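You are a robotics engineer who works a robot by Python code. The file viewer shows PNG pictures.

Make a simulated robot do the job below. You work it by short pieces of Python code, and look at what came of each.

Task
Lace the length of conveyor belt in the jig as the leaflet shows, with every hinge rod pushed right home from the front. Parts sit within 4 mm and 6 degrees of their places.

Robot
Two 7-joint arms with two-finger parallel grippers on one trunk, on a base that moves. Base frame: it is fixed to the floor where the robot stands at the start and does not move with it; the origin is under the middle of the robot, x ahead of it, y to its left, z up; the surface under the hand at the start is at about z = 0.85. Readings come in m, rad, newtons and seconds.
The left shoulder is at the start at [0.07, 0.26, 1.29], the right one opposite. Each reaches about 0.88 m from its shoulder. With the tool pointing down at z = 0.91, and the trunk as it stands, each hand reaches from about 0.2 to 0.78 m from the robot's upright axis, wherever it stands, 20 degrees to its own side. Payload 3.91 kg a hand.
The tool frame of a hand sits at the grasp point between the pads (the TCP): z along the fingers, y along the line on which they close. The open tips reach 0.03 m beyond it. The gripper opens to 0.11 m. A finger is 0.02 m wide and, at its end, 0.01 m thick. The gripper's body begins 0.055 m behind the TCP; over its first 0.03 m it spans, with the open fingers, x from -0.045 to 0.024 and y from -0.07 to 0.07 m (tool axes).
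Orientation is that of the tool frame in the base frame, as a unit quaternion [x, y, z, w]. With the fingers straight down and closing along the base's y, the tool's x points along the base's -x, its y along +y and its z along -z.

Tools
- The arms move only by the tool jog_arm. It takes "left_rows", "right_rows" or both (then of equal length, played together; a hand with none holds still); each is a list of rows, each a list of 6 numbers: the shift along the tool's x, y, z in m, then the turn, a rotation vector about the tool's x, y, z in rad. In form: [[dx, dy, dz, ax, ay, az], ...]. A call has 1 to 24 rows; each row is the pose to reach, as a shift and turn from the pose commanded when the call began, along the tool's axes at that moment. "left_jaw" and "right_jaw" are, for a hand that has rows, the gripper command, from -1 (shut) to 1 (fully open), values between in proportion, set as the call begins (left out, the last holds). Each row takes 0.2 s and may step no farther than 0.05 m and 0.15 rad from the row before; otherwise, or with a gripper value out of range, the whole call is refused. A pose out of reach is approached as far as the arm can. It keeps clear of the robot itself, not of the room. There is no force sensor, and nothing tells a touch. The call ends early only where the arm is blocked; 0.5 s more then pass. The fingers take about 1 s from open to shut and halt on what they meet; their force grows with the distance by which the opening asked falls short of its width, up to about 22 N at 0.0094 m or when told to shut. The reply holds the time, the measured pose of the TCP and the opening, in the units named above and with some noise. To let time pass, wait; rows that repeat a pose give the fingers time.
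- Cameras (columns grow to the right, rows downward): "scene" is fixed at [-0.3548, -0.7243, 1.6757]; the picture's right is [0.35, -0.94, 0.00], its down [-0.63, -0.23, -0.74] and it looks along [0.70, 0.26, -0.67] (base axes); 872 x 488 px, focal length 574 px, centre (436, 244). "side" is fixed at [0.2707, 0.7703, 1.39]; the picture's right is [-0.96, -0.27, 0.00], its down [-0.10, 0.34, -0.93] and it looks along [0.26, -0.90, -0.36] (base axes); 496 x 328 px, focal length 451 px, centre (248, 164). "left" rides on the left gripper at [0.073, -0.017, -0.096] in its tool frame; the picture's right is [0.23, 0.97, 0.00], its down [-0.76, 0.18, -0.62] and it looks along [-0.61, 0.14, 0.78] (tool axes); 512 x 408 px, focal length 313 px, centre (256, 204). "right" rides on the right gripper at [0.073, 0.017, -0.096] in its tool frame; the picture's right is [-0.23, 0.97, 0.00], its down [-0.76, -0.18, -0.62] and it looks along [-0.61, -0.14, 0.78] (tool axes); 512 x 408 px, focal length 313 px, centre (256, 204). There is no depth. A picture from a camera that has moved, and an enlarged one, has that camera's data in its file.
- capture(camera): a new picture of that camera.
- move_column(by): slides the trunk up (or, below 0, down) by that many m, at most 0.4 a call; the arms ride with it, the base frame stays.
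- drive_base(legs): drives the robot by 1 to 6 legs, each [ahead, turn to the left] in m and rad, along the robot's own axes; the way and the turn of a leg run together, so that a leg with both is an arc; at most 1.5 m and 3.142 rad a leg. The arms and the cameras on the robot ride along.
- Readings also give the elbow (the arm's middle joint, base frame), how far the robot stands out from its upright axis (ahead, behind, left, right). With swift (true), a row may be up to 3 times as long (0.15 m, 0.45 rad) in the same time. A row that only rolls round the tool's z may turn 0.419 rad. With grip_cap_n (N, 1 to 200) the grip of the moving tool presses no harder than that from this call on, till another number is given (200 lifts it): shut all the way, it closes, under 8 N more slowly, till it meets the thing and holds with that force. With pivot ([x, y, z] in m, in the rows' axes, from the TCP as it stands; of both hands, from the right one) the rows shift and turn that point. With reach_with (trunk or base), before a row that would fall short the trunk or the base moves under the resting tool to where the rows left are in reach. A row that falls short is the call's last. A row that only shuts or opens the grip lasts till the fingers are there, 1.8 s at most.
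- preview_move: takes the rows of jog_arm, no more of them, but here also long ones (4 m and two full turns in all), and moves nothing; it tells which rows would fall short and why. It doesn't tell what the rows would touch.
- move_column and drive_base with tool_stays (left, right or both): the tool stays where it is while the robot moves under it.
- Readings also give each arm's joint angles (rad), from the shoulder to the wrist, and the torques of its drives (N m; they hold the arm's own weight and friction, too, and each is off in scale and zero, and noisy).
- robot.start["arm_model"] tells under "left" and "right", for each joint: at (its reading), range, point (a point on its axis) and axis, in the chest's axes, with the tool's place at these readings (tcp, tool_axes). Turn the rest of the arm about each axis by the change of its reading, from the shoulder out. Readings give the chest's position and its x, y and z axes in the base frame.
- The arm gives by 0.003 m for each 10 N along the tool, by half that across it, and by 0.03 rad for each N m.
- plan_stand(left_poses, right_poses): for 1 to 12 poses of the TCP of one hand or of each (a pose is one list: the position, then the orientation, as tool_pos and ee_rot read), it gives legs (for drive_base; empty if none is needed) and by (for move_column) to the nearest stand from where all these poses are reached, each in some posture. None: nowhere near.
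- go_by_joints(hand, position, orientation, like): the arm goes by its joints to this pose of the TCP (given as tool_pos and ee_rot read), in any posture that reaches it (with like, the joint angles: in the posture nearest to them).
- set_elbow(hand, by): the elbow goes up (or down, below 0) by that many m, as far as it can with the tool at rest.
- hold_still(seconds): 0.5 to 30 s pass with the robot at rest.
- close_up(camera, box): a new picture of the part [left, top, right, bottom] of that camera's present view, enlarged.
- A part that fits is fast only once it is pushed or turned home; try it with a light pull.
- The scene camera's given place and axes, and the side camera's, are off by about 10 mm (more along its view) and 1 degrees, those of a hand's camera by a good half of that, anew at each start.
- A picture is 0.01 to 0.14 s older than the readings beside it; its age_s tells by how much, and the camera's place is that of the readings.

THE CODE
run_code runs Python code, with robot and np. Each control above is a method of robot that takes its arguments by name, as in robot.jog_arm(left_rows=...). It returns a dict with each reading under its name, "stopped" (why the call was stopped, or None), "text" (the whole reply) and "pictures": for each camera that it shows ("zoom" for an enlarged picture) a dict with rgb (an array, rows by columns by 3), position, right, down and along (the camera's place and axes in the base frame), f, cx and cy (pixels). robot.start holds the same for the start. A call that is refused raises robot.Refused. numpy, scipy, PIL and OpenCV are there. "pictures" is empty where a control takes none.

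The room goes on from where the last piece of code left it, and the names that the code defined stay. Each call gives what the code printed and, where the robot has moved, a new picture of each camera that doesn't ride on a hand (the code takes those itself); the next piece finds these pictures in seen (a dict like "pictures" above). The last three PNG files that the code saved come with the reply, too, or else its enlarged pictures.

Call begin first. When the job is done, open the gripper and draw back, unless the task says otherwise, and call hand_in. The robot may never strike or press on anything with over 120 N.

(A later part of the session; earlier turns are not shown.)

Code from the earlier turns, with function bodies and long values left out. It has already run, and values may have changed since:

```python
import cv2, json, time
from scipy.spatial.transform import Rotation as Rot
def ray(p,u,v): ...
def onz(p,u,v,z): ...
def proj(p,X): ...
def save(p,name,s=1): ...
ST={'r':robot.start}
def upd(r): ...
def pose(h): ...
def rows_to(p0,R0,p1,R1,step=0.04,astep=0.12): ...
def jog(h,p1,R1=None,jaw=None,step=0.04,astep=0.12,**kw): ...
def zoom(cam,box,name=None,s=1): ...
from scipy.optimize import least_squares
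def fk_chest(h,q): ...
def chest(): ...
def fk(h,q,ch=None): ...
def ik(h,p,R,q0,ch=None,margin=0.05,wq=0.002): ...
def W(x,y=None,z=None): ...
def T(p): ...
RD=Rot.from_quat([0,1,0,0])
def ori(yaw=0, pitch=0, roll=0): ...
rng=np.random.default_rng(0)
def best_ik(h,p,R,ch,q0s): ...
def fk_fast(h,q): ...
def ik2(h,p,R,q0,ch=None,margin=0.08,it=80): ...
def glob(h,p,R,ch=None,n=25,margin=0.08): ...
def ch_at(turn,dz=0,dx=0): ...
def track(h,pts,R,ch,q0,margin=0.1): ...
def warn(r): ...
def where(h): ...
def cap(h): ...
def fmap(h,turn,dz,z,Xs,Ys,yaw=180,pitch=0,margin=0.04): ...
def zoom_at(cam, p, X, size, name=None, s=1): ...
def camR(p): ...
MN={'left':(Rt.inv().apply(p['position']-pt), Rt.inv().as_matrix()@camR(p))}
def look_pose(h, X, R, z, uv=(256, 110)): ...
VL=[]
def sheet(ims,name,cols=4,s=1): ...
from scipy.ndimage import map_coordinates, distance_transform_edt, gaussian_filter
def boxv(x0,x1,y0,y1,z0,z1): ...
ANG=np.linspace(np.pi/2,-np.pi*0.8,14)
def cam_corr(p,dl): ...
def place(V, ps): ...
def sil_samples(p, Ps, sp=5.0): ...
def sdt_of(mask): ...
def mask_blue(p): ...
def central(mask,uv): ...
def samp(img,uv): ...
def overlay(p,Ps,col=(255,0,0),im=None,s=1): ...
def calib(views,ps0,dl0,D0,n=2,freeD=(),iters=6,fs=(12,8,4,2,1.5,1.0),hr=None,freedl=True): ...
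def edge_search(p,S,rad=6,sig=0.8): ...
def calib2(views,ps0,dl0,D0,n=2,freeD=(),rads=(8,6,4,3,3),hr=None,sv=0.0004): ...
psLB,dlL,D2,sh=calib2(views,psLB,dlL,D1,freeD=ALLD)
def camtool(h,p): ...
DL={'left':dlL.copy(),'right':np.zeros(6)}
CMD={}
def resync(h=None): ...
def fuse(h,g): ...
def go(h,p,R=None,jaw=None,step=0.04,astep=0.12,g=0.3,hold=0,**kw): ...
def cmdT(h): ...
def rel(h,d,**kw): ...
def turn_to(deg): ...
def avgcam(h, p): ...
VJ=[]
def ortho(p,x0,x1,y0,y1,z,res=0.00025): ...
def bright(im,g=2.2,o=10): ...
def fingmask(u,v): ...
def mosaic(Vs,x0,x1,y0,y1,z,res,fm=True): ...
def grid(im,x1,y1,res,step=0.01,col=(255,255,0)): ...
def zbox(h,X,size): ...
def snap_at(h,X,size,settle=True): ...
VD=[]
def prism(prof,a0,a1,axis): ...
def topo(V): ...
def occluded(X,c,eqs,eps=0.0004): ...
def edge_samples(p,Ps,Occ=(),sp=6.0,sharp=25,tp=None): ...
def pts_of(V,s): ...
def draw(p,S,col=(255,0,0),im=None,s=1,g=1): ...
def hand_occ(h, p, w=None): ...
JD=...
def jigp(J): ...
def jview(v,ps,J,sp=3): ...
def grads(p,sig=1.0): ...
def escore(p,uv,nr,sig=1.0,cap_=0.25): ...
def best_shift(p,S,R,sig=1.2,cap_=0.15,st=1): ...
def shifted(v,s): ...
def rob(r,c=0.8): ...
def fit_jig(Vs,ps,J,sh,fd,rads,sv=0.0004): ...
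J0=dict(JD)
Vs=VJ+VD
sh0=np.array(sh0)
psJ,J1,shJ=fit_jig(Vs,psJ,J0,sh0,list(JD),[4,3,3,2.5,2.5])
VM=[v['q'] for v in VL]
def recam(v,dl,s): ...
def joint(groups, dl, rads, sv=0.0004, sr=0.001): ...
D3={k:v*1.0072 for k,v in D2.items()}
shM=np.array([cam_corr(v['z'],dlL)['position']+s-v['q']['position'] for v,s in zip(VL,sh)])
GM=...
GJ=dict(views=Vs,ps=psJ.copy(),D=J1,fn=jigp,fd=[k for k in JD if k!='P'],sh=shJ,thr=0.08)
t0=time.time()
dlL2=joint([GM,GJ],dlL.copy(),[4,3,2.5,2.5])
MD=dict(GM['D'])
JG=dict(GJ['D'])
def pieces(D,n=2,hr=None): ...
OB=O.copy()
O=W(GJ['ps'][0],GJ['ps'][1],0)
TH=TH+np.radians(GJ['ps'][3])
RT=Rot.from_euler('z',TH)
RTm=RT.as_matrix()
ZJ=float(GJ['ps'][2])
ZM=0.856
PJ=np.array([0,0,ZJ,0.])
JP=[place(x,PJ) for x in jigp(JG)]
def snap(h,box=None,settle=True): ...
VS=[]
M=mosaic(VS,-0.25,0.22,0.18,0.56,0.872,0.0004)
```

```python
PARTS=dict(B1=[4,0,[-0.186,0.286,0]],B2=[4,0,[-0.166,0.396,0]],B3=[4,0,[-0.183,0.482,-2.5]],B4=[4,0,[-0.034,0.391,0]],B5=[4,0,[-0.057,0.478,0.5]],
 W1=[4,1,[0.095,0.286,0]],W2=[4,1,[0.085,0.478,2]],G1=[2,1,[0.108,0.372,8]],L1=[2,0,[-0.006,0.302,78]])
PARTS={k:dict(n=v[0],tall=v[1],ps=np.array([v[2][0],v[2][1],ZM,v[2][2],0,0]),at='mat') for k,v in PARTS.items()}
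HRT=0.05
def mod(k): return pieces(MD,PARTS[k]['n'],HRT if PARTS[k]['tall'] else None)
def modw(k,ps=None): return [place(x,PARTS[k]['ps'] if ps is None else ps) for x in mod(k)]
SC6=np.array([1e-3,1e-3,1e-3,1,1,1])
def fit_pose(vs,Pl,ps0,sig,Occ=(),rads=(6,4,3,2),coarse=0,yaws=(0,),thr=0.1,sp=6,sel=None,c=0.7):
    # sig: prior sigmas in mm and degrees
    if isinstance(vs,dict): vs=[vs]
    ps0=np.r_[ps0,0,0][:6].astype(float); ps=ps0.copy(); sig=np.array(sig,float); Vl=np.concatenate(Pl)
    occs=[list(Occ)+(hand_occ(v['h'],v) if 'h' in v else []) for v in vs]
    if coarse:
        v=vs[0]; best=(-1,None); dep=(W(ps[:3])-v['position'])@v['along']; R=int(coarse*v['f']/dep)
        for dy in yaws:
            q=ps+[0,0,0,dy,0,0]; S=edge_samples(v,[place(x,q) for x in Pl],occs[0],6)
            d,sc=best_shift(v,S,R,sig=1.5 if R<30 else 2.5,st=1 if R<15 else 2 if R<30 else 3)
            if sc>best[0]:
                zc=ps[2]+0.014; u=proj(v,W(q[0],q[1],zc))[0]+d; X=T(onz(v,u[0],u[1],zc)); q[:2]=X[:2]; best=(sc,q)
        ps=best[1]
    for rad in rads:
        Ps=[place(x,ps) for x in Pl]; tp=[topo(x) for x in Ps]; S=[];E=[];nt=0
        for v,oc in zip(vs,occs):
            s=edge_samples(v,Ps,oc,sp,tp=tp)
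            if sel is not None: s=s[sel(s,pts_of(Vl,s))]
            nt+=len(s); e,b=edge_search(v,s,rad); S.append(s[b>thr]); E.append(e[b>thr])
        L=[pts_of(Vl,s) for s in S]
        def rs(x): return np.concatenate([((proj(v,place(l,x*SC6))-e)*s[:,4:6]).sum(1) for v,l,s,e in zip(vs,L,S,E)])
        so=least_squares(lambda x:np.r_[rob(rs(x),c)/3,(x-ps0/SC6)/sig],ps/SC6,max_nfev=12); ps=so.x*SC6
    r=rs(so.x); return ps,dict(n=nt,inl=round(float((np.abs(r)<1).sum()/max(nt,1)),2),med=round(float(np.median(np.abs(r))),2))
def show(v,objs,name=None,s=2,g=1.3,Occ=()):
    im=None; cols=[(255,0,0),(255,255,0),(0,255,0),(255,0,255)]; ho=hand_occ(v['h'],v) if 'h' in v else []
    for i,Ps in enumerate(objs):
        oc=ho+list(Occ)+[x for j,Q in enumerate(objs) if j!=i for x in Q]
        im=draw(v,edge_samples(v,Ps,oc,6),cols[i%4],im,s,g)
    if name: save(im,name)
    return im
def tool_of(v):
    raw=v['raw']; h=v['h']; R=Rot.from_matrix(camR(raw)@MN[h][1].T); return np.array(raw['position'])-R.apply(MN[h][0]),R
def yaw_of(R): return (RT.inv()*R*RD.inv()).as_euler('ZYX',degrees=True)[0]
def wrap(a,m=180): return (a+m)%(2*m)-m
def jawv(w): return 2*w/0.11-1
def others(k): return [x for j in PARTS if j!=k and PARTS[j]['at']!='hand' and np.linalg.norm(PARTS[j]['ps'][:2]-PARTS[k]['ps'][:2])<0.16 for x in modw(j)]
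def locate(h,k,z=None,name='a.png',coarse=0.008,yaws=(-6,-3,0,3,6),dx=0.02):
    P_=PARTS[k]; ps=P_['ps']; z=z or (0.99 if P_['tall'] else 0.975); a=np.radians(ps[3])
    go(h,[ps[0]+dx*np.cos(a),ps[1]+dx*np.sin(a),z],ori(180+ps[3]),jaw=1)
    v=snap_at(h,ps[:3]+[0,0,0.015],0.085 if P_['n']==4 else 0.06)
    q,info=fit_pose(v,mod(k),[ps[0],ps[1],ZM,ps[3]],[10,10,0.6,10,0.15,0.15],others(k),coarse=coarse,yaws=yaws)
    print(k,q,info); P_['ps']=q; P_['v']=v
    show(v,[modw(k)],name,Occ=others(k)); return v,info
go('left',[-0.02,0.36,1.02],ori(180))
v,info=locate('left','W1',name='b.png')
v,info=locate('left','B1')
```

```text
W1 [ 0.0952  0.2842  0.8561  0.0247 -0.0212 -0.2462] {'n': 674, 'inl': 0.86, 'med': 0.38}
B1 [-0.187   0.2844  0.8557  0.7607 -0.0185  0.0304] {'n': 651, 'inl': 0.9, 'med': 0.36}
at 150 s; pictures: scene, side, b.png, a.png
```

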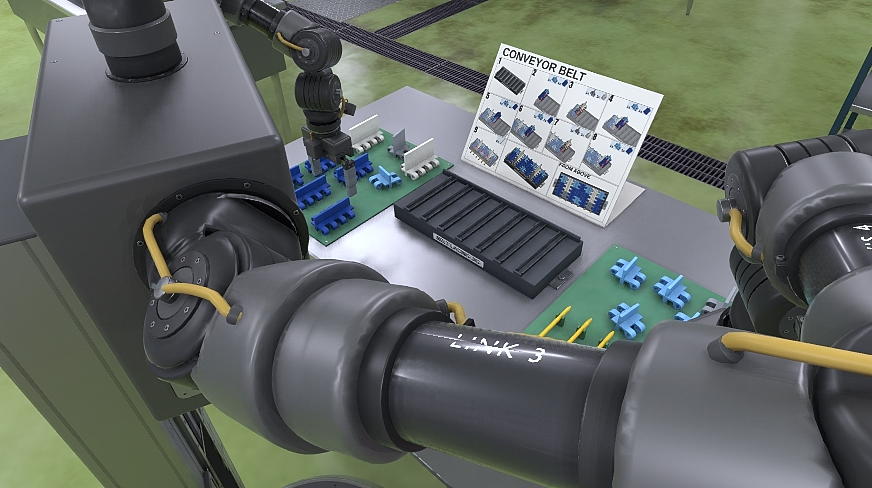

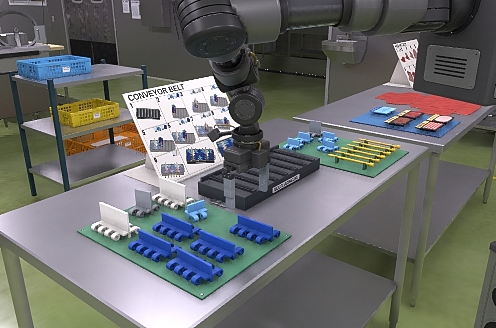

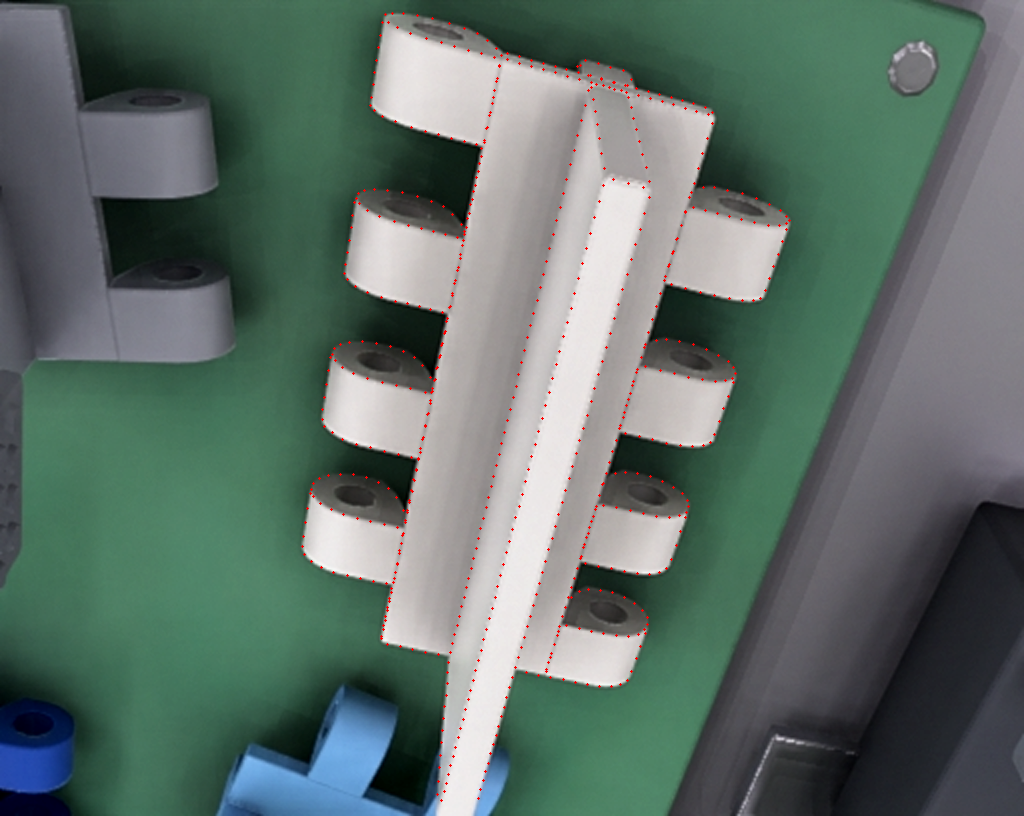

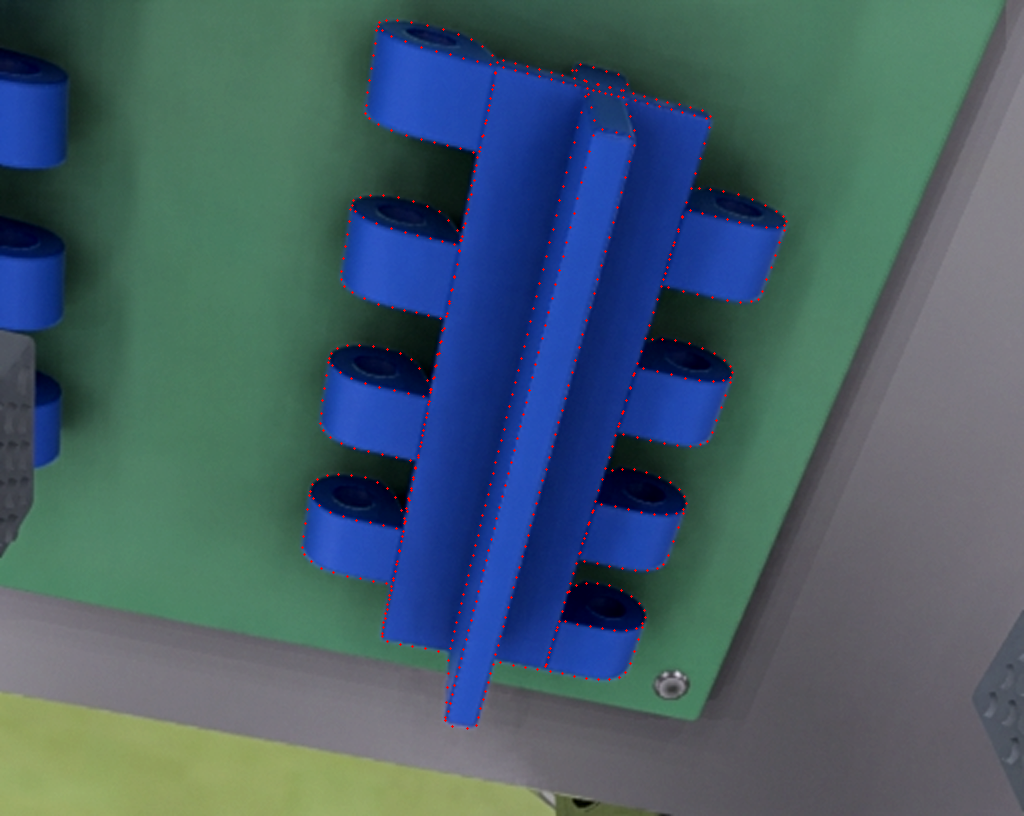

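```python
def aim(h,v,X,yaw,dz=0):
    # command that brings the tool to X (as seen in view v) with the given yaw
    t,R=tool_of(v); c=cmdT(h); e=c-T(t); ey=wrap(yaw_of(CMD[h][1])-yaw_of(R))
    return np.array(X)+e, yaw+ey, e, ey
def setyaw(h,yaw): return ori(yaw)
def grip_z(k): return 0.016+0.003+0.03+(0.012 if PARTS[k]['tall'] else 0)
def descend_on(h,k):
    P_=PARTS[k]; ps=P_['ps']; v=P_['v']
    X,yw,e,ey=aim(h,v,[ps[0],ps[1],ZM+grip_z(k)],180+ps[3]); print('e',e*1e3,round(ey,2))
    X[2]=ZM+grip_z(k)+0.5*e[2]
    top=ZM+0.016+(HRT if P_['tall'] else 0.022)+0.03+0.012
    go(h,[X[0],X[1],max(top,X[2]+0.02)],ori(yw),jaw=jawv(0.03),g=0,hold=3)
    r=go(h,X,g=0,step=0.012)
    return r
def look_held(h,k,name='a.png',sig=(3,3,3,3,1,1),ps=None,box=None,coarse=0):
    v=snap(h,box or [96,0,396,239])
    if ps is None: ps=from_tool(v,PARTS[k]['rel'])
    q,info=fit_pose(v,mod(k),ps,sig,coarse=coarse)
    rl=to_tool(v,q); print(k,'in tool',rl/SC6,info)
    if name: show(v,[modw(k,q)],name)
    return v,q,rl
RF=RD.inv()*Rot.from_euler('z',-180,degrees=True)
def hand_frame(v):
    # frame at the TCP with z up and x toward the camera's side
    t,R=tool_of(v); return T(t),RT.inv()*R*RF
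def to_tool(v,ps):
    t,R=hand_frame(v); return np.r_[R.inv().apply(ps[:3]-t),(R.inv()*Rot.from_euler('ZYX',ps[3:6],degrees=True)).as_euler('ZYX',degrees=True)]
def from_tool(v,rl):
    t,R=hand_frame(v); return np.r_[t+R.apply(rl[:3]),(R*Rot.from_euler('ZYX',rl[3:6],degrees=True)).as_euler('ZYX',degrees=True)]
r=descend_on('left','B1'); where('left')
v,q,rl=look_held('left','B1',ps=PARTS['B1']['ps'],coarse=0.003)
```

```text
e [ 0.8791 -0.922   0.1635] -0.01
left T [-0.1868  0.2836  0.905 ] ypr [-179.19   -0.02   -0.11] w 0.0293 q [ 1.32  1.33 -2.18  2.06 -0.8  -0.42 -0.58]
B1 in tool [ -1.0862   0.9418 -48.7615  -0.1274  -0.1932   0.0271] {'n': 498, 'inl': 0.89, 'med': 0.39}
at 153 s; pictures: scene, side, a.png
```

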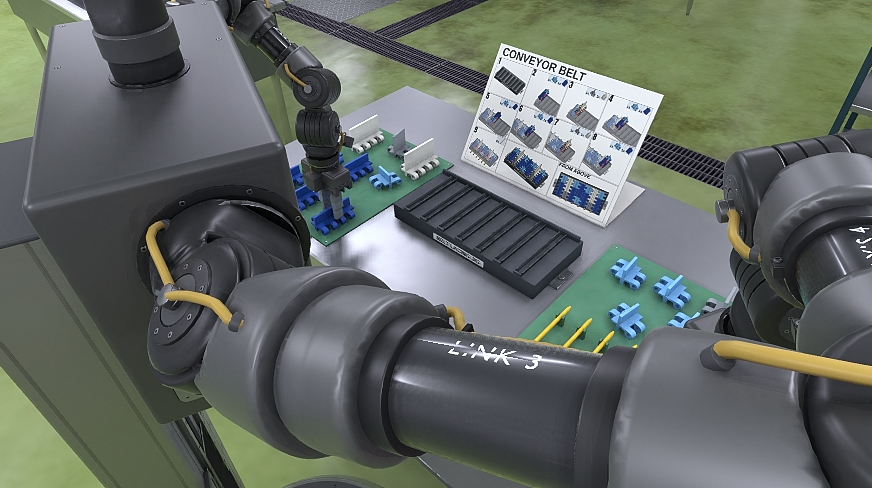

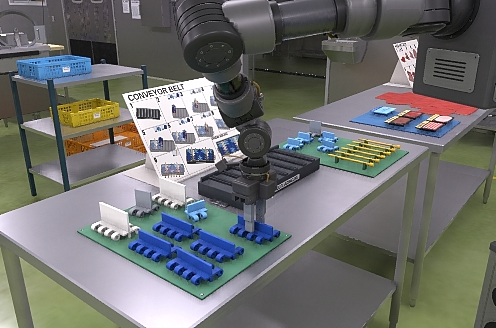

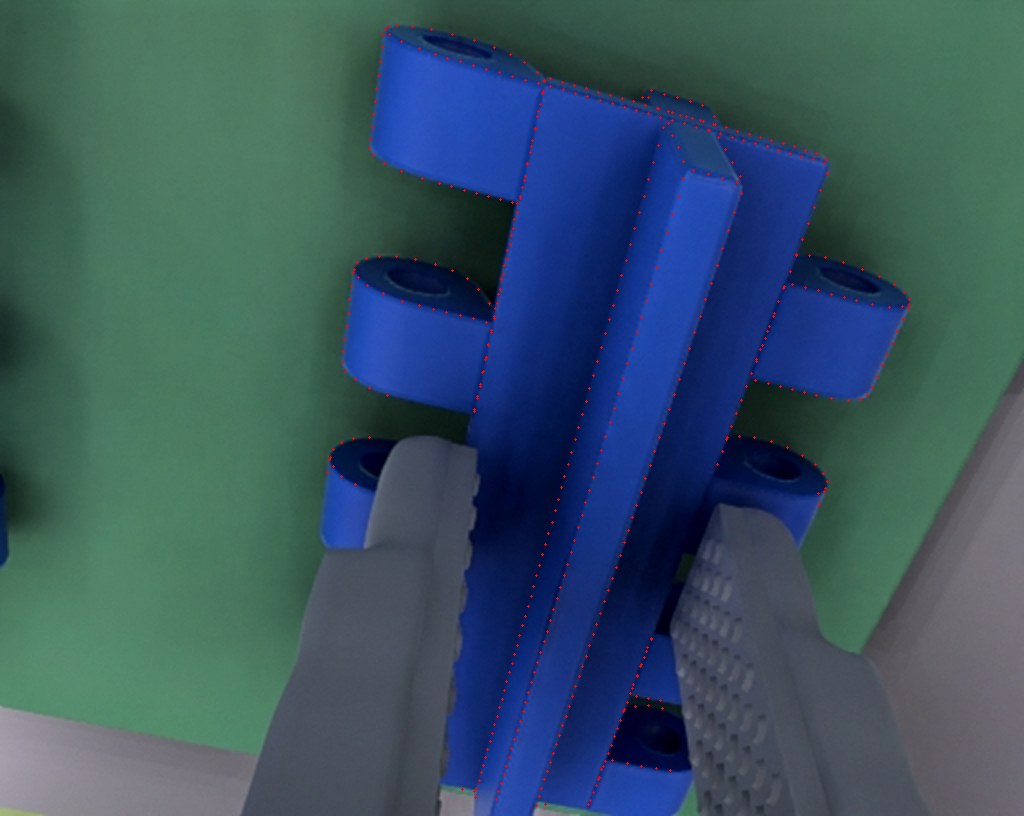

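```python
def grip(h,jaw,n=5,**kw):
    r=upd(robot.jog_arm(**{h+'_rows':[[0,0,0,0,0,0]]*n,h+'_jaw':float(jaw)},**kw)); warn(r); return r[h+'_grip_width']
def hrel(h,d,dyaw=0,**kw):
    a=np.radians(yaw_of(CMD[h][1])-180); c,s=np.cos(a),np.sin(a)
    return rel(h,[c*d[0]-s*d[1],s*d[0]+c*d[1],d[2]],R=Rot.from_euler('z',dyaw,degrees=True)*CMD[h][1],**kw)
hrel('left',[rl[0],rl[1],0],rl[3])
print(grip('left',-1)); PARTS['B1']['rel']=np.array([0,0,rl[2],0,0,0]); PARTS['B1']['at']='hand'
v,q,rl=look_held('left','B1',name=None)
rel('left',[0,0,0.02],step=0.01); rel('left',[0,0,0.06],step=0.03); where('left')
v,q,rl=look_held('left','B1'); PARTS['B1']['rel']=rl
```

```text
0.0054
B1 in tool [  0.1589  -0.0973 -48.4259   0.0566  -0.0916  -0.0768] {'n': 459, 'inl': 0.86, 'med': 0.39}
left T [-0.1894  0.2852  0.9859] ypr [-179.19   -0.02   -0.11] w 0.0054 q [ 1.5   1.47 -2.06  2.25 -1.13 -0.34 -0.46]
B1 in tool [ -0.0386  -0.1101 -48.9136  -0.0477   0.3328   0.1178] {'n': 458, 'inl': 0.86, 'med': 0.37}
at 158 s; pictures: scene, side, a.png
```

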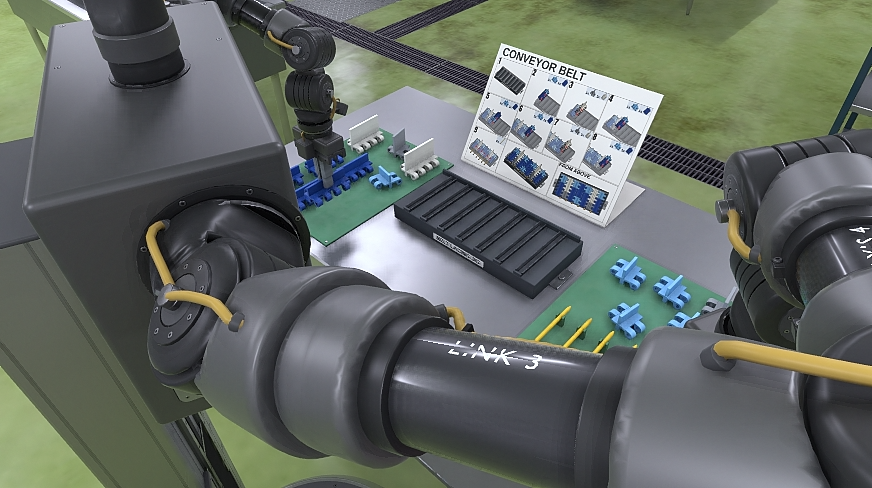

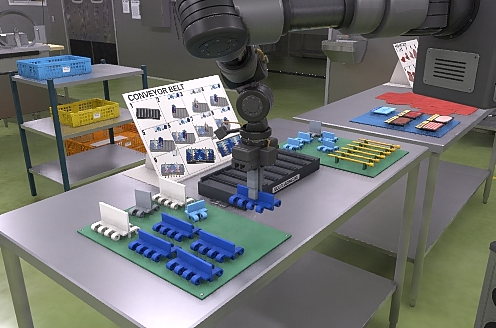

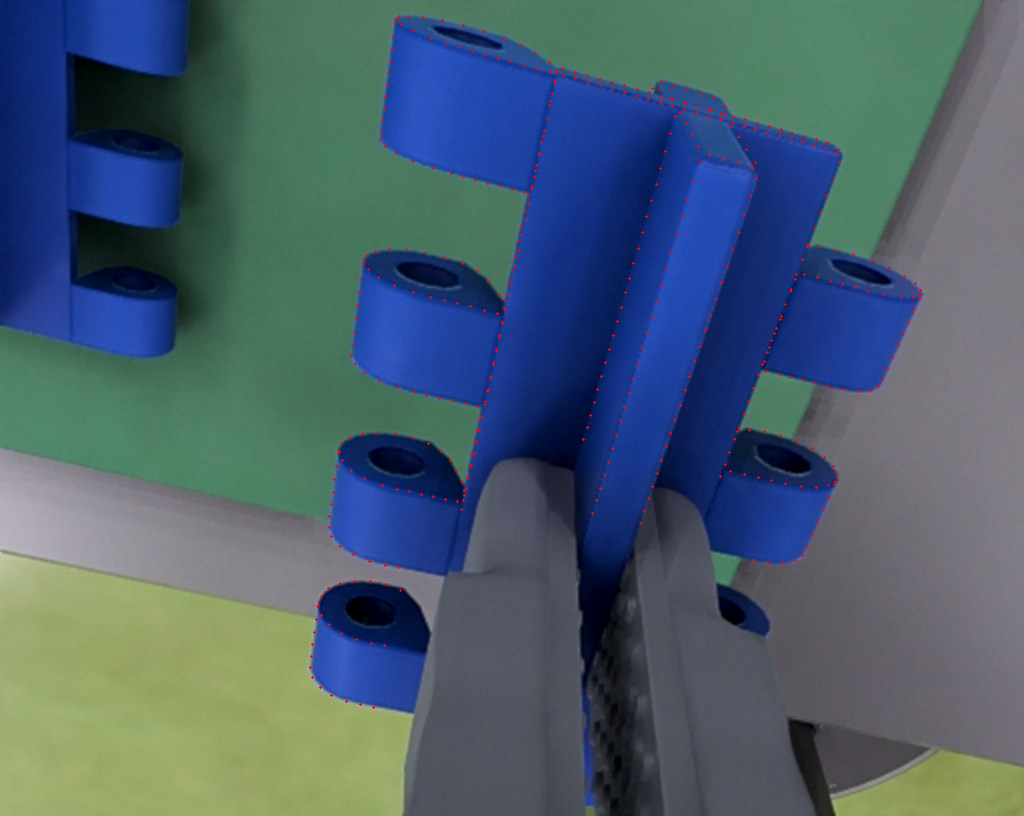

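```python
def rowy(r): return (4-r)*0.0508
def slot(k,row,back):
    x=(0.0508 if PARTS[k]['n']==2 else 0.0254)*(1 if back else -1); return np.array([x,rowy(row),ZJ,0,0,0])
def loc_pieces(k):
    ps=PARTS[k]['ps']; M=Rot.from_euler('ZYX',ps[3:6],degrees=True).as_matrix(); return [x@M.T+ps[:3] for x in mod(k)]
def scene_pieces(c,ex=(),ry=0.11):
    P=[x+[0,0,ZJ] for x in jigp(JG)]; P=[x for x in P if x[:,1].min()<c[1]+ry and x[:,1].max()>c[1]-ry]; nj=len(P)
    for k in PARTS:
        if PARTS[k]['at']=='jig' and k not in ex and abs(PARTS[k]['ps'][1]-c[1])<ry: P+=loc_pieces(k)
    return [x-c for x in P],nj
def reg(v,c,Occ=(),ex=(),coarse=0.002):
    # returns a copy of the view whose camera is registered to the jig
    c=np.array(c[:3]); P,nj=scene_pieces(c,ex)
    q,info=fit_pose(v,P,np.r_[c,0,0,0],[1,1,0.7,0.15,0.12,0.12],Occ,rads=(4,3,2,2),coarse=coarse,thr=0.07,sp=7)
    M=RTm@Rot.from_euler('ZYX',q[3:],degrees=True).as_matrix()@RTm.T
    def tr(p):
        u=dict(p); u['position']=W(c)+M.T@(p['position']-W(q[:3]))
        for n in ('right','down','along'): u[n]=M.T@p[n]
        return u
    u=tr(v); u['raw']=tr(v['raw']); info['d']=np.round((q-np.r_[c,0,0,0])/SC6,2)
    return u,info
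def measure(h,k,tgt,name='a.png',box=None,refit=True):
    v=snap(h,box or [50,0,430,303])
    ps=from_tool(v,PARTS[k]['rel'])
    u,info=reg(v,tgt,modw(k,ps))
    ps=from_tool(u,PARTS[k]['rel']); sc=[W(x+tgt[:3]) for x in scene_pieces(tgt[:3])[0]]
    q,i2=fit_pose(u,mod(k),ps,[1,0.5,1,0.3,1,0.3],sc,rads=(4,3,2))
    rl=to_tool(u,q); d=(q-tgt)/SC6
    print('reg',info,'| held',i2,'slip',np.round((rl-PARTS[k]['rel'])/SC6,2)); print('   OFFSET mm/deg',np.round(d,2),' cmd-tool',np.round((cmdT(h)-hand_frame(u)[0])*1e3,2))
    if name: show(u,[modw(k,q),sc],name,g=1.8)
    return u,q,d*SC6
tg=slot('B1',1,False)
go('left',[tg[0],tg[1],0.99],ori(180))
go('left',tg[:3]+[0,0,0.02]-PARTS['B1']['rel'][:3],step=0.02)
u,q,d=measure('left','B1',tg)
```

```text
reg {'n': 549, 'inl': 0.52, 'med': 0.54, 'd': array([-0.8 ,  0.25, -0.44, -0.05, -0.  , -0.02])} | held {'n': 384, 'inl': 0.84, 'med': 0.31} slip [ 0.33  0.06  0.63  0.   -0.56 -0.14]
   OFFSET mm/deg [ 0.58  0.35 20.67 -0.1  -0.26 -0.2 ]  cmd-tool [-0.51 -0.11  0.18]
at 161 s; pictures: scene, side, a.png
```

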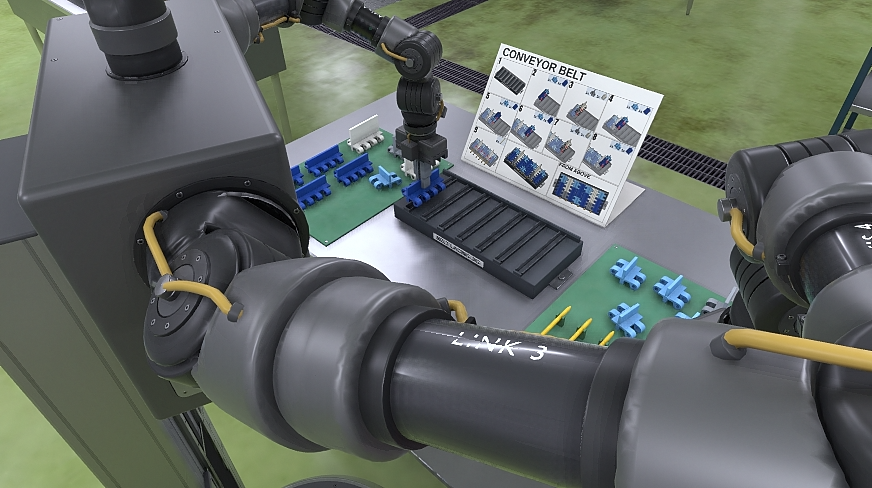

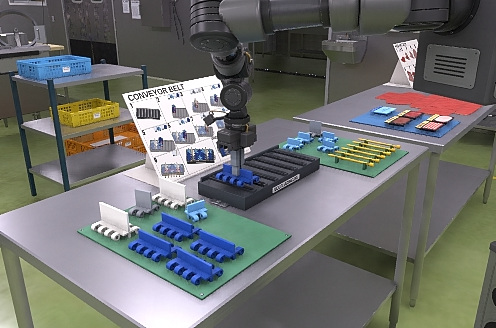

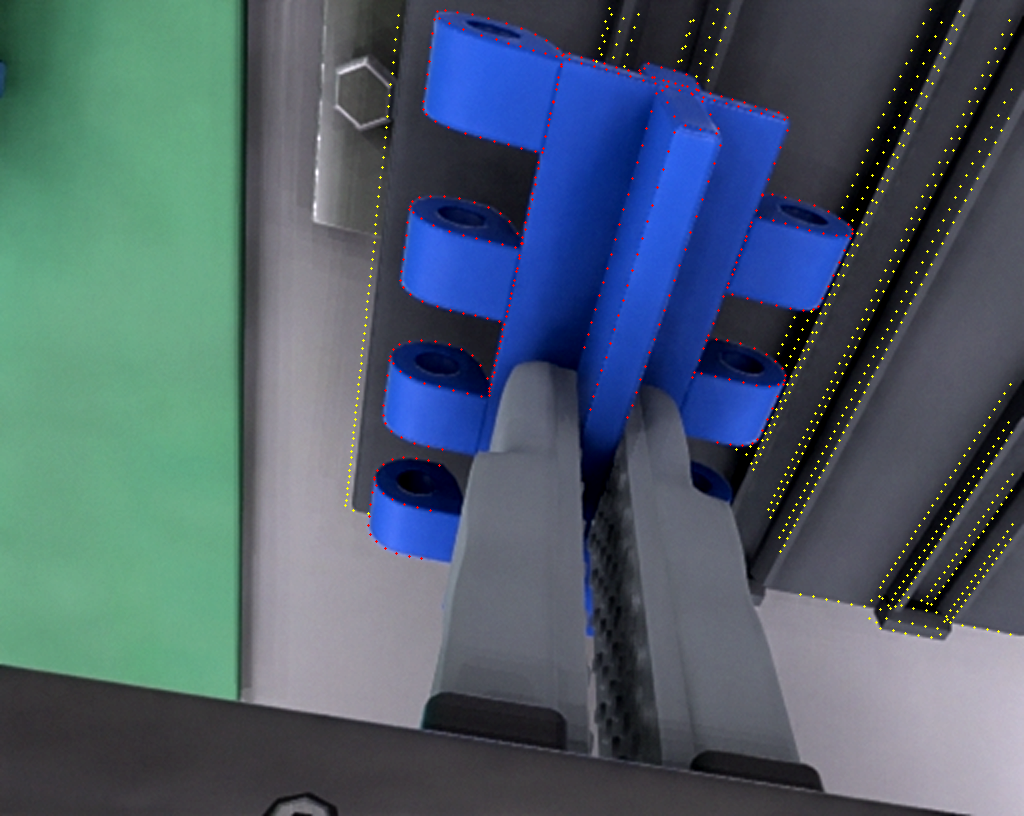

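```python
def corr(h,d,zto,gain=1.0,step=0.008):
    return rel(h,[-d[0]*gain,-d[1]*gain,zto-d[2]],R=Rot.from_euler('z',-d[3]*gain,degrees=True)*CMD[h][1] if abs(d[3])<5 else None,step=step) if False else rel(h,[-d[0]*gain,-d[1]*gain,zto-d[2]],R=Rot.from_euler('z',-d[3]*gain,degrees=True)*CMD[h][1],step=step)
corr('left',d,0.009); u,q,d=measure('left','B1',tg,name=None)
corr('left',d,0.0005,step=0.004); u,q,d=measure('left','B1',tg)
where('left'); print(ST['r']['left_joint torques'])
```

```text
reg {'n': 568, 'inl': 0.88, 'med': 0.16, 'd': array([-0.43, -0.68,  0.52, -0.02,  0.  , -0.04])} | held {'n': 384, 'inl': 0.79, 'med': 0.31} slip [ 0.31  0.05  0.67 -0.01 -0.55 -0.15]
   OFFSET mm/deg [-0.52  0.8   8.63 -0.19 -0.18 -0.17]  cmd-tool [-0.06 -0.87  0.58]
reg {'n': 566, 'inl': 0.87, 'med': 0.16, 'd': array([ 0.04,  0.41,  0.05,  0.02,  0.  , -0.04])} | held {'n': 383, 'inl': 0.86, 'med': 0.34} slip [ 0.22 -0.01  0.58 -0.14 -0.34 -0.16]
   OFFSET mm/deg [-0.49  0.36  0.21  0.05 -0.04 -0.4 ]  cmd-tool [ 0.39 -1.48  0.78]
left T [-0.0259  0.1528  0.9388] ypr [-179.78   -0.02    0.47] w 0.0054 q [ 1.4   0.92 -1.97  1.63 -1.04 -0.13 -0.47]
[17.19, 1.76, 5.92, -0.17, -0.45, -0.15, 0.21]
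at 164 s; pictures: scene, side, a.png
```

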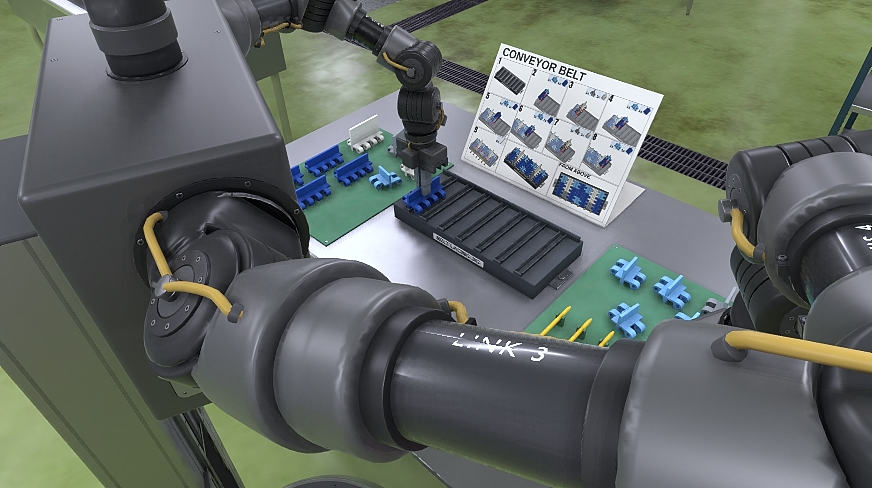

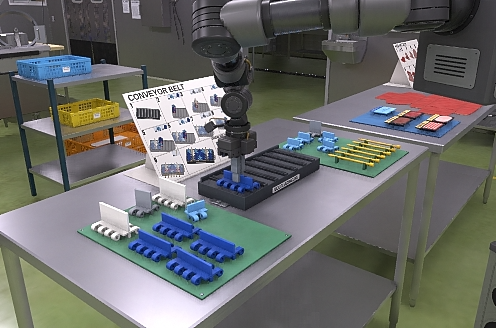

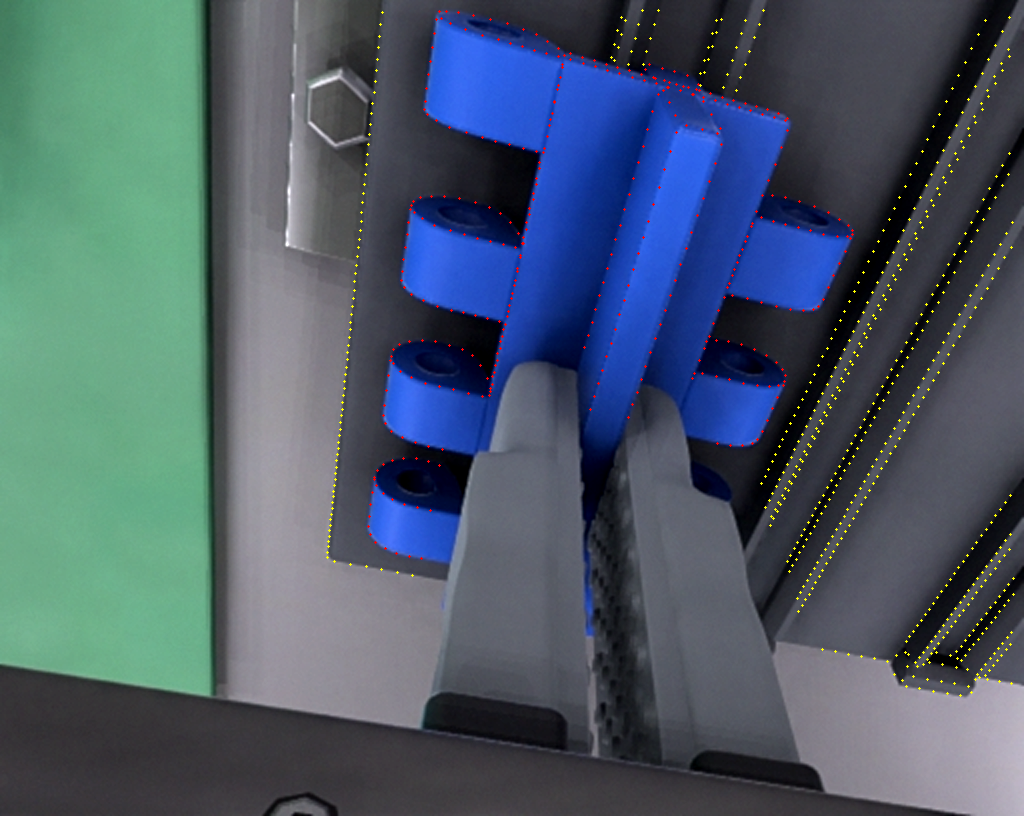

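```python
def reg(v,c,Occ=(),ex=(),coarse=0.002):
    c=np.array(c[:3]); P,nj=scene_pieces(c,ex); best=None
    for t,(co,off) in enumerate([(0,(0,0)),(coarse,(0,0)),(0,(0,0.0012)),(0,(0,-0.0012)),(0,(0.0012,0)),(0,(-0.0012,0))]):
        q,info=fit_pose(v,P,np.r_[c+[off[0],off[1],0],0,0,0],[1.2,1.2,0.7,0.15,0.12,0.12],Occ,rads=(4,3,2,2),coarse=co,thr=0.07,sp=7)
        if best is None or info['inl']>best[1]['inl']: best=(q,info)
        if best[1]['inl']>0.78: break
    q,info=best
    M=RTm@Rot.from_euler('ZYX',q[3:],degrees=True).as_matrix()@RTm.T
    def tr(p):
        u=dict(p); u['position']=W(c)+M.T@(p['position']-W(q[:3]))
        for n in ('right','down','along'): u[n]=M.T@p[n]
        return u
    u=tr(v); u['raw']=tr(v['raw']); info['d']=np.round((q-np.r_[c,0,0,0])/SC6,1).tolist()
    return u,info
def release(h,k,tgt):
    print('open',grip(h,jawv(0.026),4)); PARTS[k].update(at='jig',ps=tgt.copy(),tgt=tgt.copy())
    rel(h,[0,0,0.02],step=0.01); rel(h,[0,0,0.04+(0.015 if PARTS[k]['tall'] else 0)],step=0.03)
def verify(h,ks,c=None,name='b.png',move=True,z=1.0,size=0.1):
    tg=PARTS[ks[0]]['tgt']; c=np.array([0,tg[1],ZJ]) if c is None else np.array(c)
    if move: go(h,[0.042,c[1],z],ori(180),jaw=1,hold=2)
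    v=snap(h,[100,0,420,255])
    u,info=reg(v,c,[x for k in ks for x in modw(k)],ex=ks); print('reg',info)
    for k in ks:
        oc=[W(x+c) for x in scene_pieces(c,ex=[k])[0]]
        q,i2=fit_pose(u,mod(k),PARTS[k]['ps'],[2,1,0.5,1,0.5,0.5],oc,rads=(4,3,2)); PARTS[k]['ps']=q
        print(k,'rests at',np.round((q-PARTS[k]['tgt'])/SC6,2),i2)
    if name: show(u,[[x for k in ks for x in modw(k)],[W(x+c) for x in scene_pieces(c,ex=ks)[0]]],name,g=1.6)
    return u
release('left','B1',tg); u=verify('left',['B1'])
```

```text
open 0.0265
reg {'n': 1038, 'inl': 0.86, 'med': 0.18, 'd': [-0.7, -0.1, 0.1, 0.1, -0.1, -0.0]}
B1 rests at [ 0.01  0.35  0.05  0.05  0.01 -0.04] {'n': 452, 'inl': 0.85, 'med': 0.38}
at 169 s; pictures: scene, side, b.png
```

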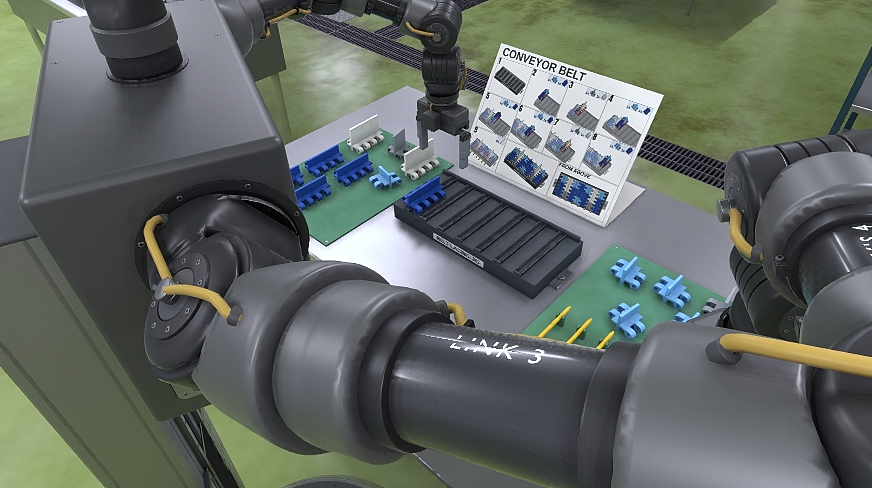

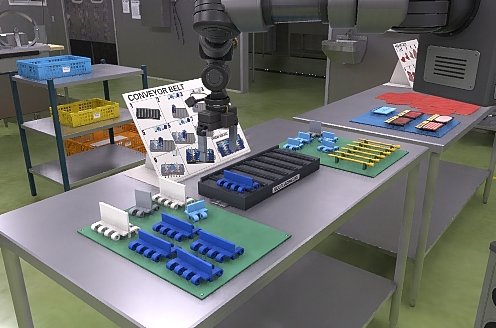

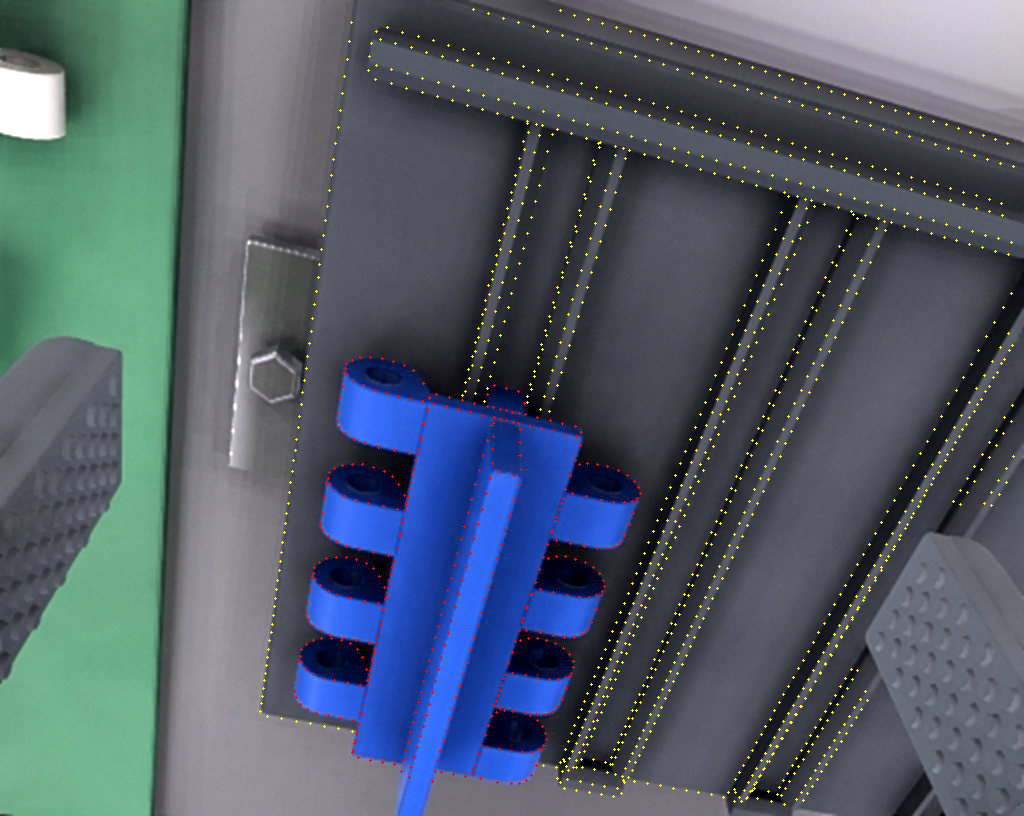

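```python
ZT=1.02   # travel height of the TCP
def pick(h,k,relocate=True):
    P_=PARTS[k]
    if relocate:
        c=cmdT(h)
        if c[2]<ZT-0.025: go(h,[c[0],c[1],ZT-0.02])
        v,info=locate(h,k,name='p.png')
        if info['inl']<0.6: print('POOR FIT'); return False
    ps=P_['ps']; top=ZM+0.016+(HRT if P_['tall'] else 0.022)+0.03+0.012; zg=ZM+grip_z(k)
    go(h,[ps[0],ps[1],max(top,zg+0.02)],ori(180+ps[3]),jaw=jawv(0.03),hold=3)
    r=go(h,[ps[0],ps[1],zg],step=0.012,g=0)
    if r['bad']: return False
    v,q,rl=look_held(h,k,ps=ps,coarse=0.003,name='p.png')
    if np.abs(rl[:2]).max()>0.005 or abs(rl[3])>3: print('OFF'); return False
    hrel(h,[rl[0],rl[1],0],rl[3])
    w=grip(h,-1); print('width',w)
    if not 0.003<w<0.008: return False
    P_['rel']=np.array([0,0,rl[2],0,0,0]); P_['at']='hand'
    rel(h,[0,0,0.015],step=0.008); c=cmdT(h); go(h,[c[0],c[1],ZT+(0.012 if P_['tall'] else 0)],step=0.035)
    v,q,rl=look_held(h,k,name='p.png'); P_['rel']=rl
    return True
def hover(h,k,tg,zb,off=(0,0)):
    rl=PARTS[k]['rel']; X=tg[:3]+[off[0],off[1],zb]-rl[:3]
    r=go(h,[X[0],X[1],max(cmdT(h)[2],X[2])],ori(180-rl[3]))
    if r['bad']: return False
    return not go(h,X,step=0.025)['bad']
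ok=pick('left','L1'); print(ok)
if ok:
    tg=slot('L1',1,True); hover('left','L1',tg,0.045,(0.002,0)); u,q,d=measure('left','L1',tg)
```

```text
L1 [-0.0103  0.3013  0.8564 77.0912  0.0142  0.0043] {'n': 483, 'inl': 0.92, 'med': 0.41}
L1 in tool [ -0.5449  -1.6054 -49.3169   0.1876   0.3118  -0.1804] {'n': 289, 'inl': 0.85, 'med': 0.4}
width 0.0051
L1 in tool [ -0.183   -0.0946 -48.8833  -0.0141   0.4941  -0.2194] {'n': 247, 'inl': 0.88, 'med': 0.47}
True
reg {'n': 630, 'inl': 0.91, 'med': 0.14, 'd': [-0.6, -0.5, 0.5, -0.0, -0.0, -0.0]} | held {'n': 206, 'inl': 0.87, 'med': 0.27} slip [ 0.25 -0.02  0.47  0.02 -0.38 -0.02]
   OFFSET mm/deg [ 3.33  1.41 46.39  0.02  0.16 -0.02]  cmd-tool [-0.76 -1.08 -0.43]
at 183 s; pictures: scene, side, p.png, a.png
```

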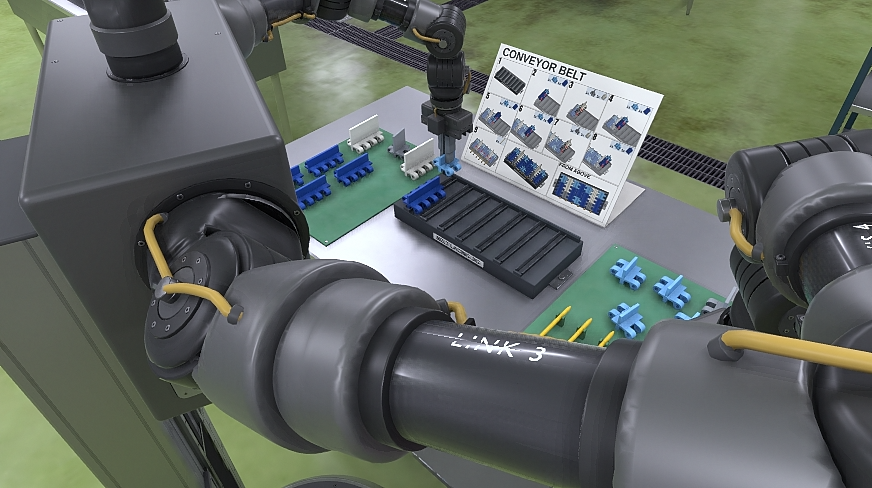

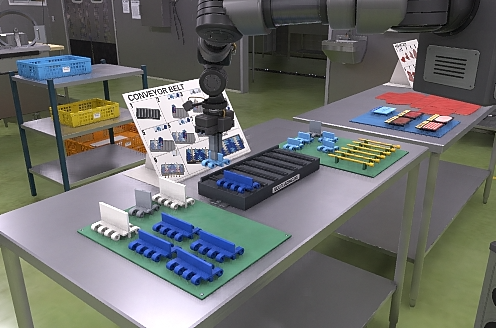

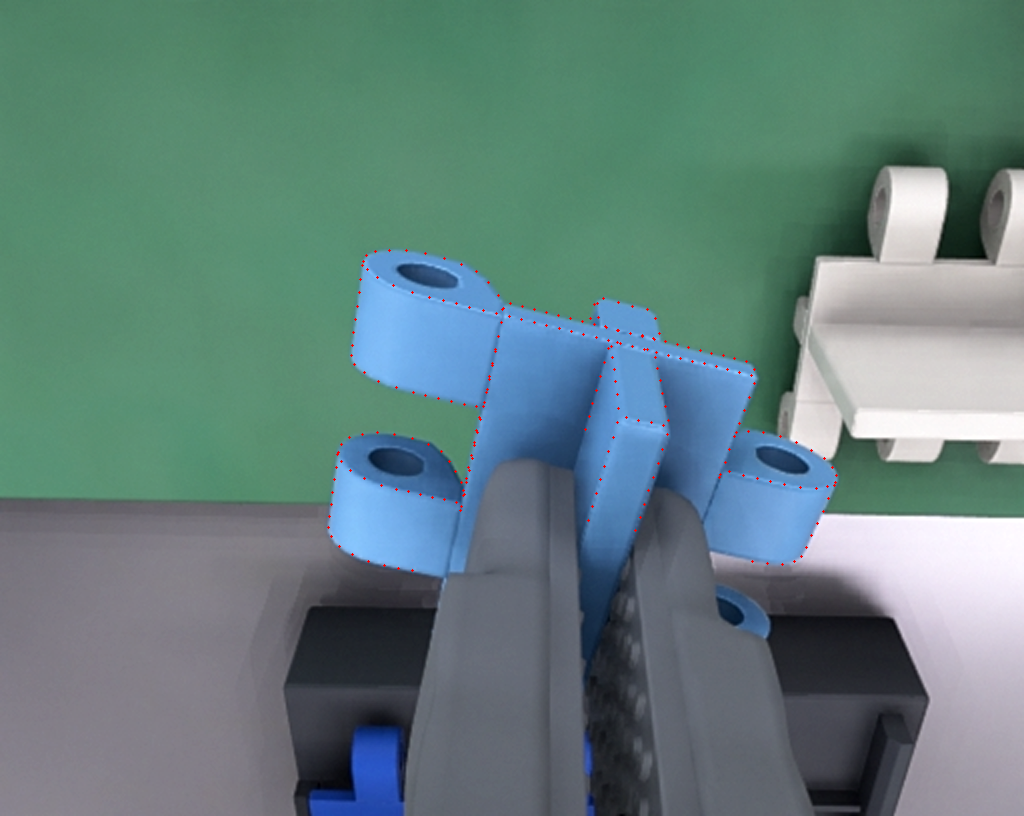

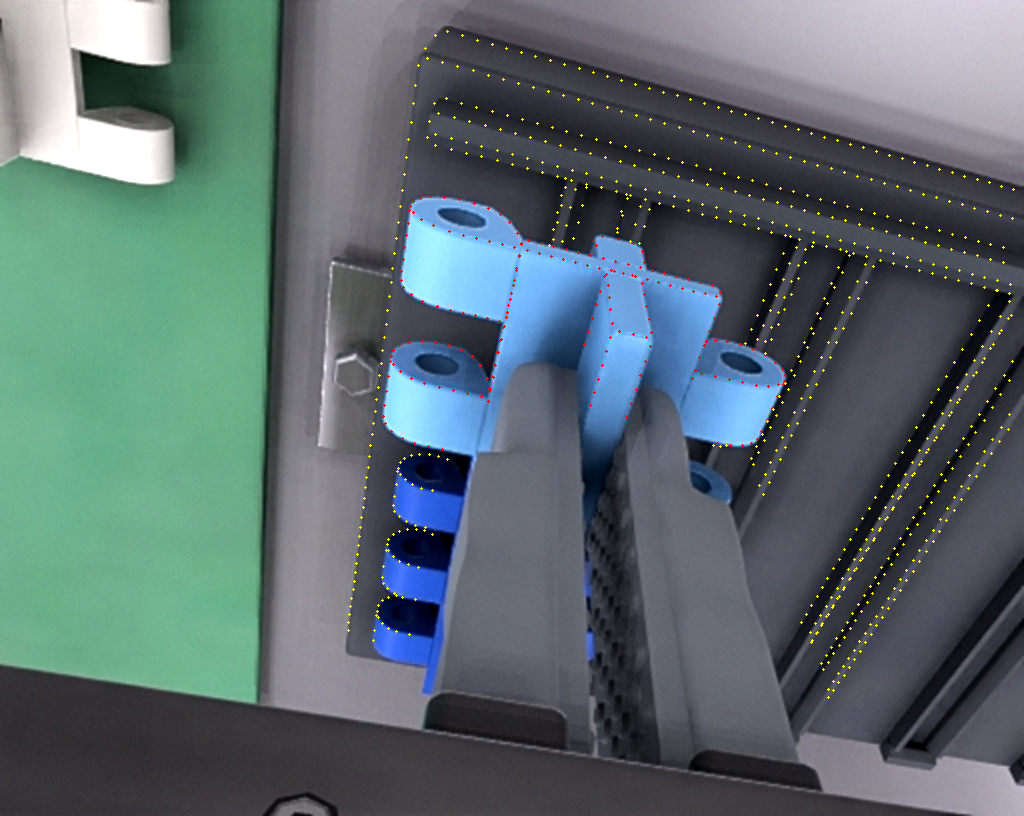

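```python
def lower(h,k,tg,d,stages,tol=0.0007):
    for z,xo in stages:
        zb=d[2]; corr(h,d-[xo,0,0,0,0,0],z,step=0.006 if z<0.017 else 0.01)
        u,q,d=measure(h,k,tg,name='a.png')
        if d[2]-z>0.002: print('HELD UP at',d[2]); return False,d
    return True,d
ok,d=lower('left','L1',tg,d,[(0.028,0.0015),(0.019,0.001),(0.012,0.0003),(0.006,0.0002),(0.0003,0.0001)])
where('left'); print(ok,ST['r']['left_joint torques'])
```

```text
reg {'n': 589, 'inl': 0.87, 'med': 0.16, 'd': [-0.8, -0.2, 0.6, 0.0, -0.1, -0.0]} | held {'n': 206, 'inl': 0.87, 'med': 0.3} slip [ 0.28  0.02  0.51  0.02 -0.34 -0.04]
   OFFSET mm/deg [ 0.8  -0.68 27.72 -0.    0.25 -0.05]  cmd-tool [-0.06 -0.37 -0.11]
reg {'n': 566, 'inl': 0.85, 'med': 0.16, 'd': [-1.2, 0.3, -0.0, 0.0, -0.1, -0.0]} | held {'n': 205, 'inl': 0.87, 'med': 0.33} slip [ 0.31  0.04  0.61  0.03 -0.3  -0.03]
   OFFSET mm/deg [ 1.62 -0.04 19.54  0.04  0.3  -0.08]  cmd-tool [-0.65 -0.34 -0.55]
reg {'n': 550, 'inl': 0.83, 'med': 0.19, 'd': [-0.2, 0.6, 0.0, 0.1, -0.1, 0.0]} | held {'n': 206, 'inl': 0.88, 'med': 0.33} slip [ 0.33  0.02  0.74  0.01 -0.18 -0.04]
   OFFSET mm/deg [ 0.7  -0.29 11.4   0.01  0.44 -0.02]  cmd-tool [-1.05 -0.02  0.18]
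reg {'n': 528, 'inl': 0.86, 'med': 0.19, 'd': [-0.8, 0.2, 0.2, 0.0, -0.1, -0.0]} | held {'n': 196, 'inl': 0.9, 'med': 0.33} slip [ 0.31  0.02  0.71  0.01 -0.12 -0.01]
   OFFSET mm/deg [ 1.2   0.    5.6   0.    0.48 -0.  ]  cmd-tool [-2.05 -0.03  0.55]
reg {'n': 510, 'inl': 0.83, 'med': 0.17, 'd': [0.4, 0.1, -0.0, 0.0, -0.1, -0.0]} | held {'n': 189, 'inl': 0.9, 'med': 0.3} slip [ 0.22  0.01  0.62  0.   -0.05 -0.  ]
   OFFSET mm/deg [ 0.71  0.38  0.2  -0.02  0.53 -0.1 ]  cmd-tool [-2.73 -0.5   0.56]
left T [0.0517 0.1528 0.9389] ypr [180.    -0.02  -0.11] w 0.0051 q [ 1.42  0.78 -1.98  1.26 -1.04  0.05 -0.66]
True [20.75, 1.73, 6.04, -0.95, -0.1, -0.05, 0.17]
at 189 s; pictures: scene, side, a.png
```

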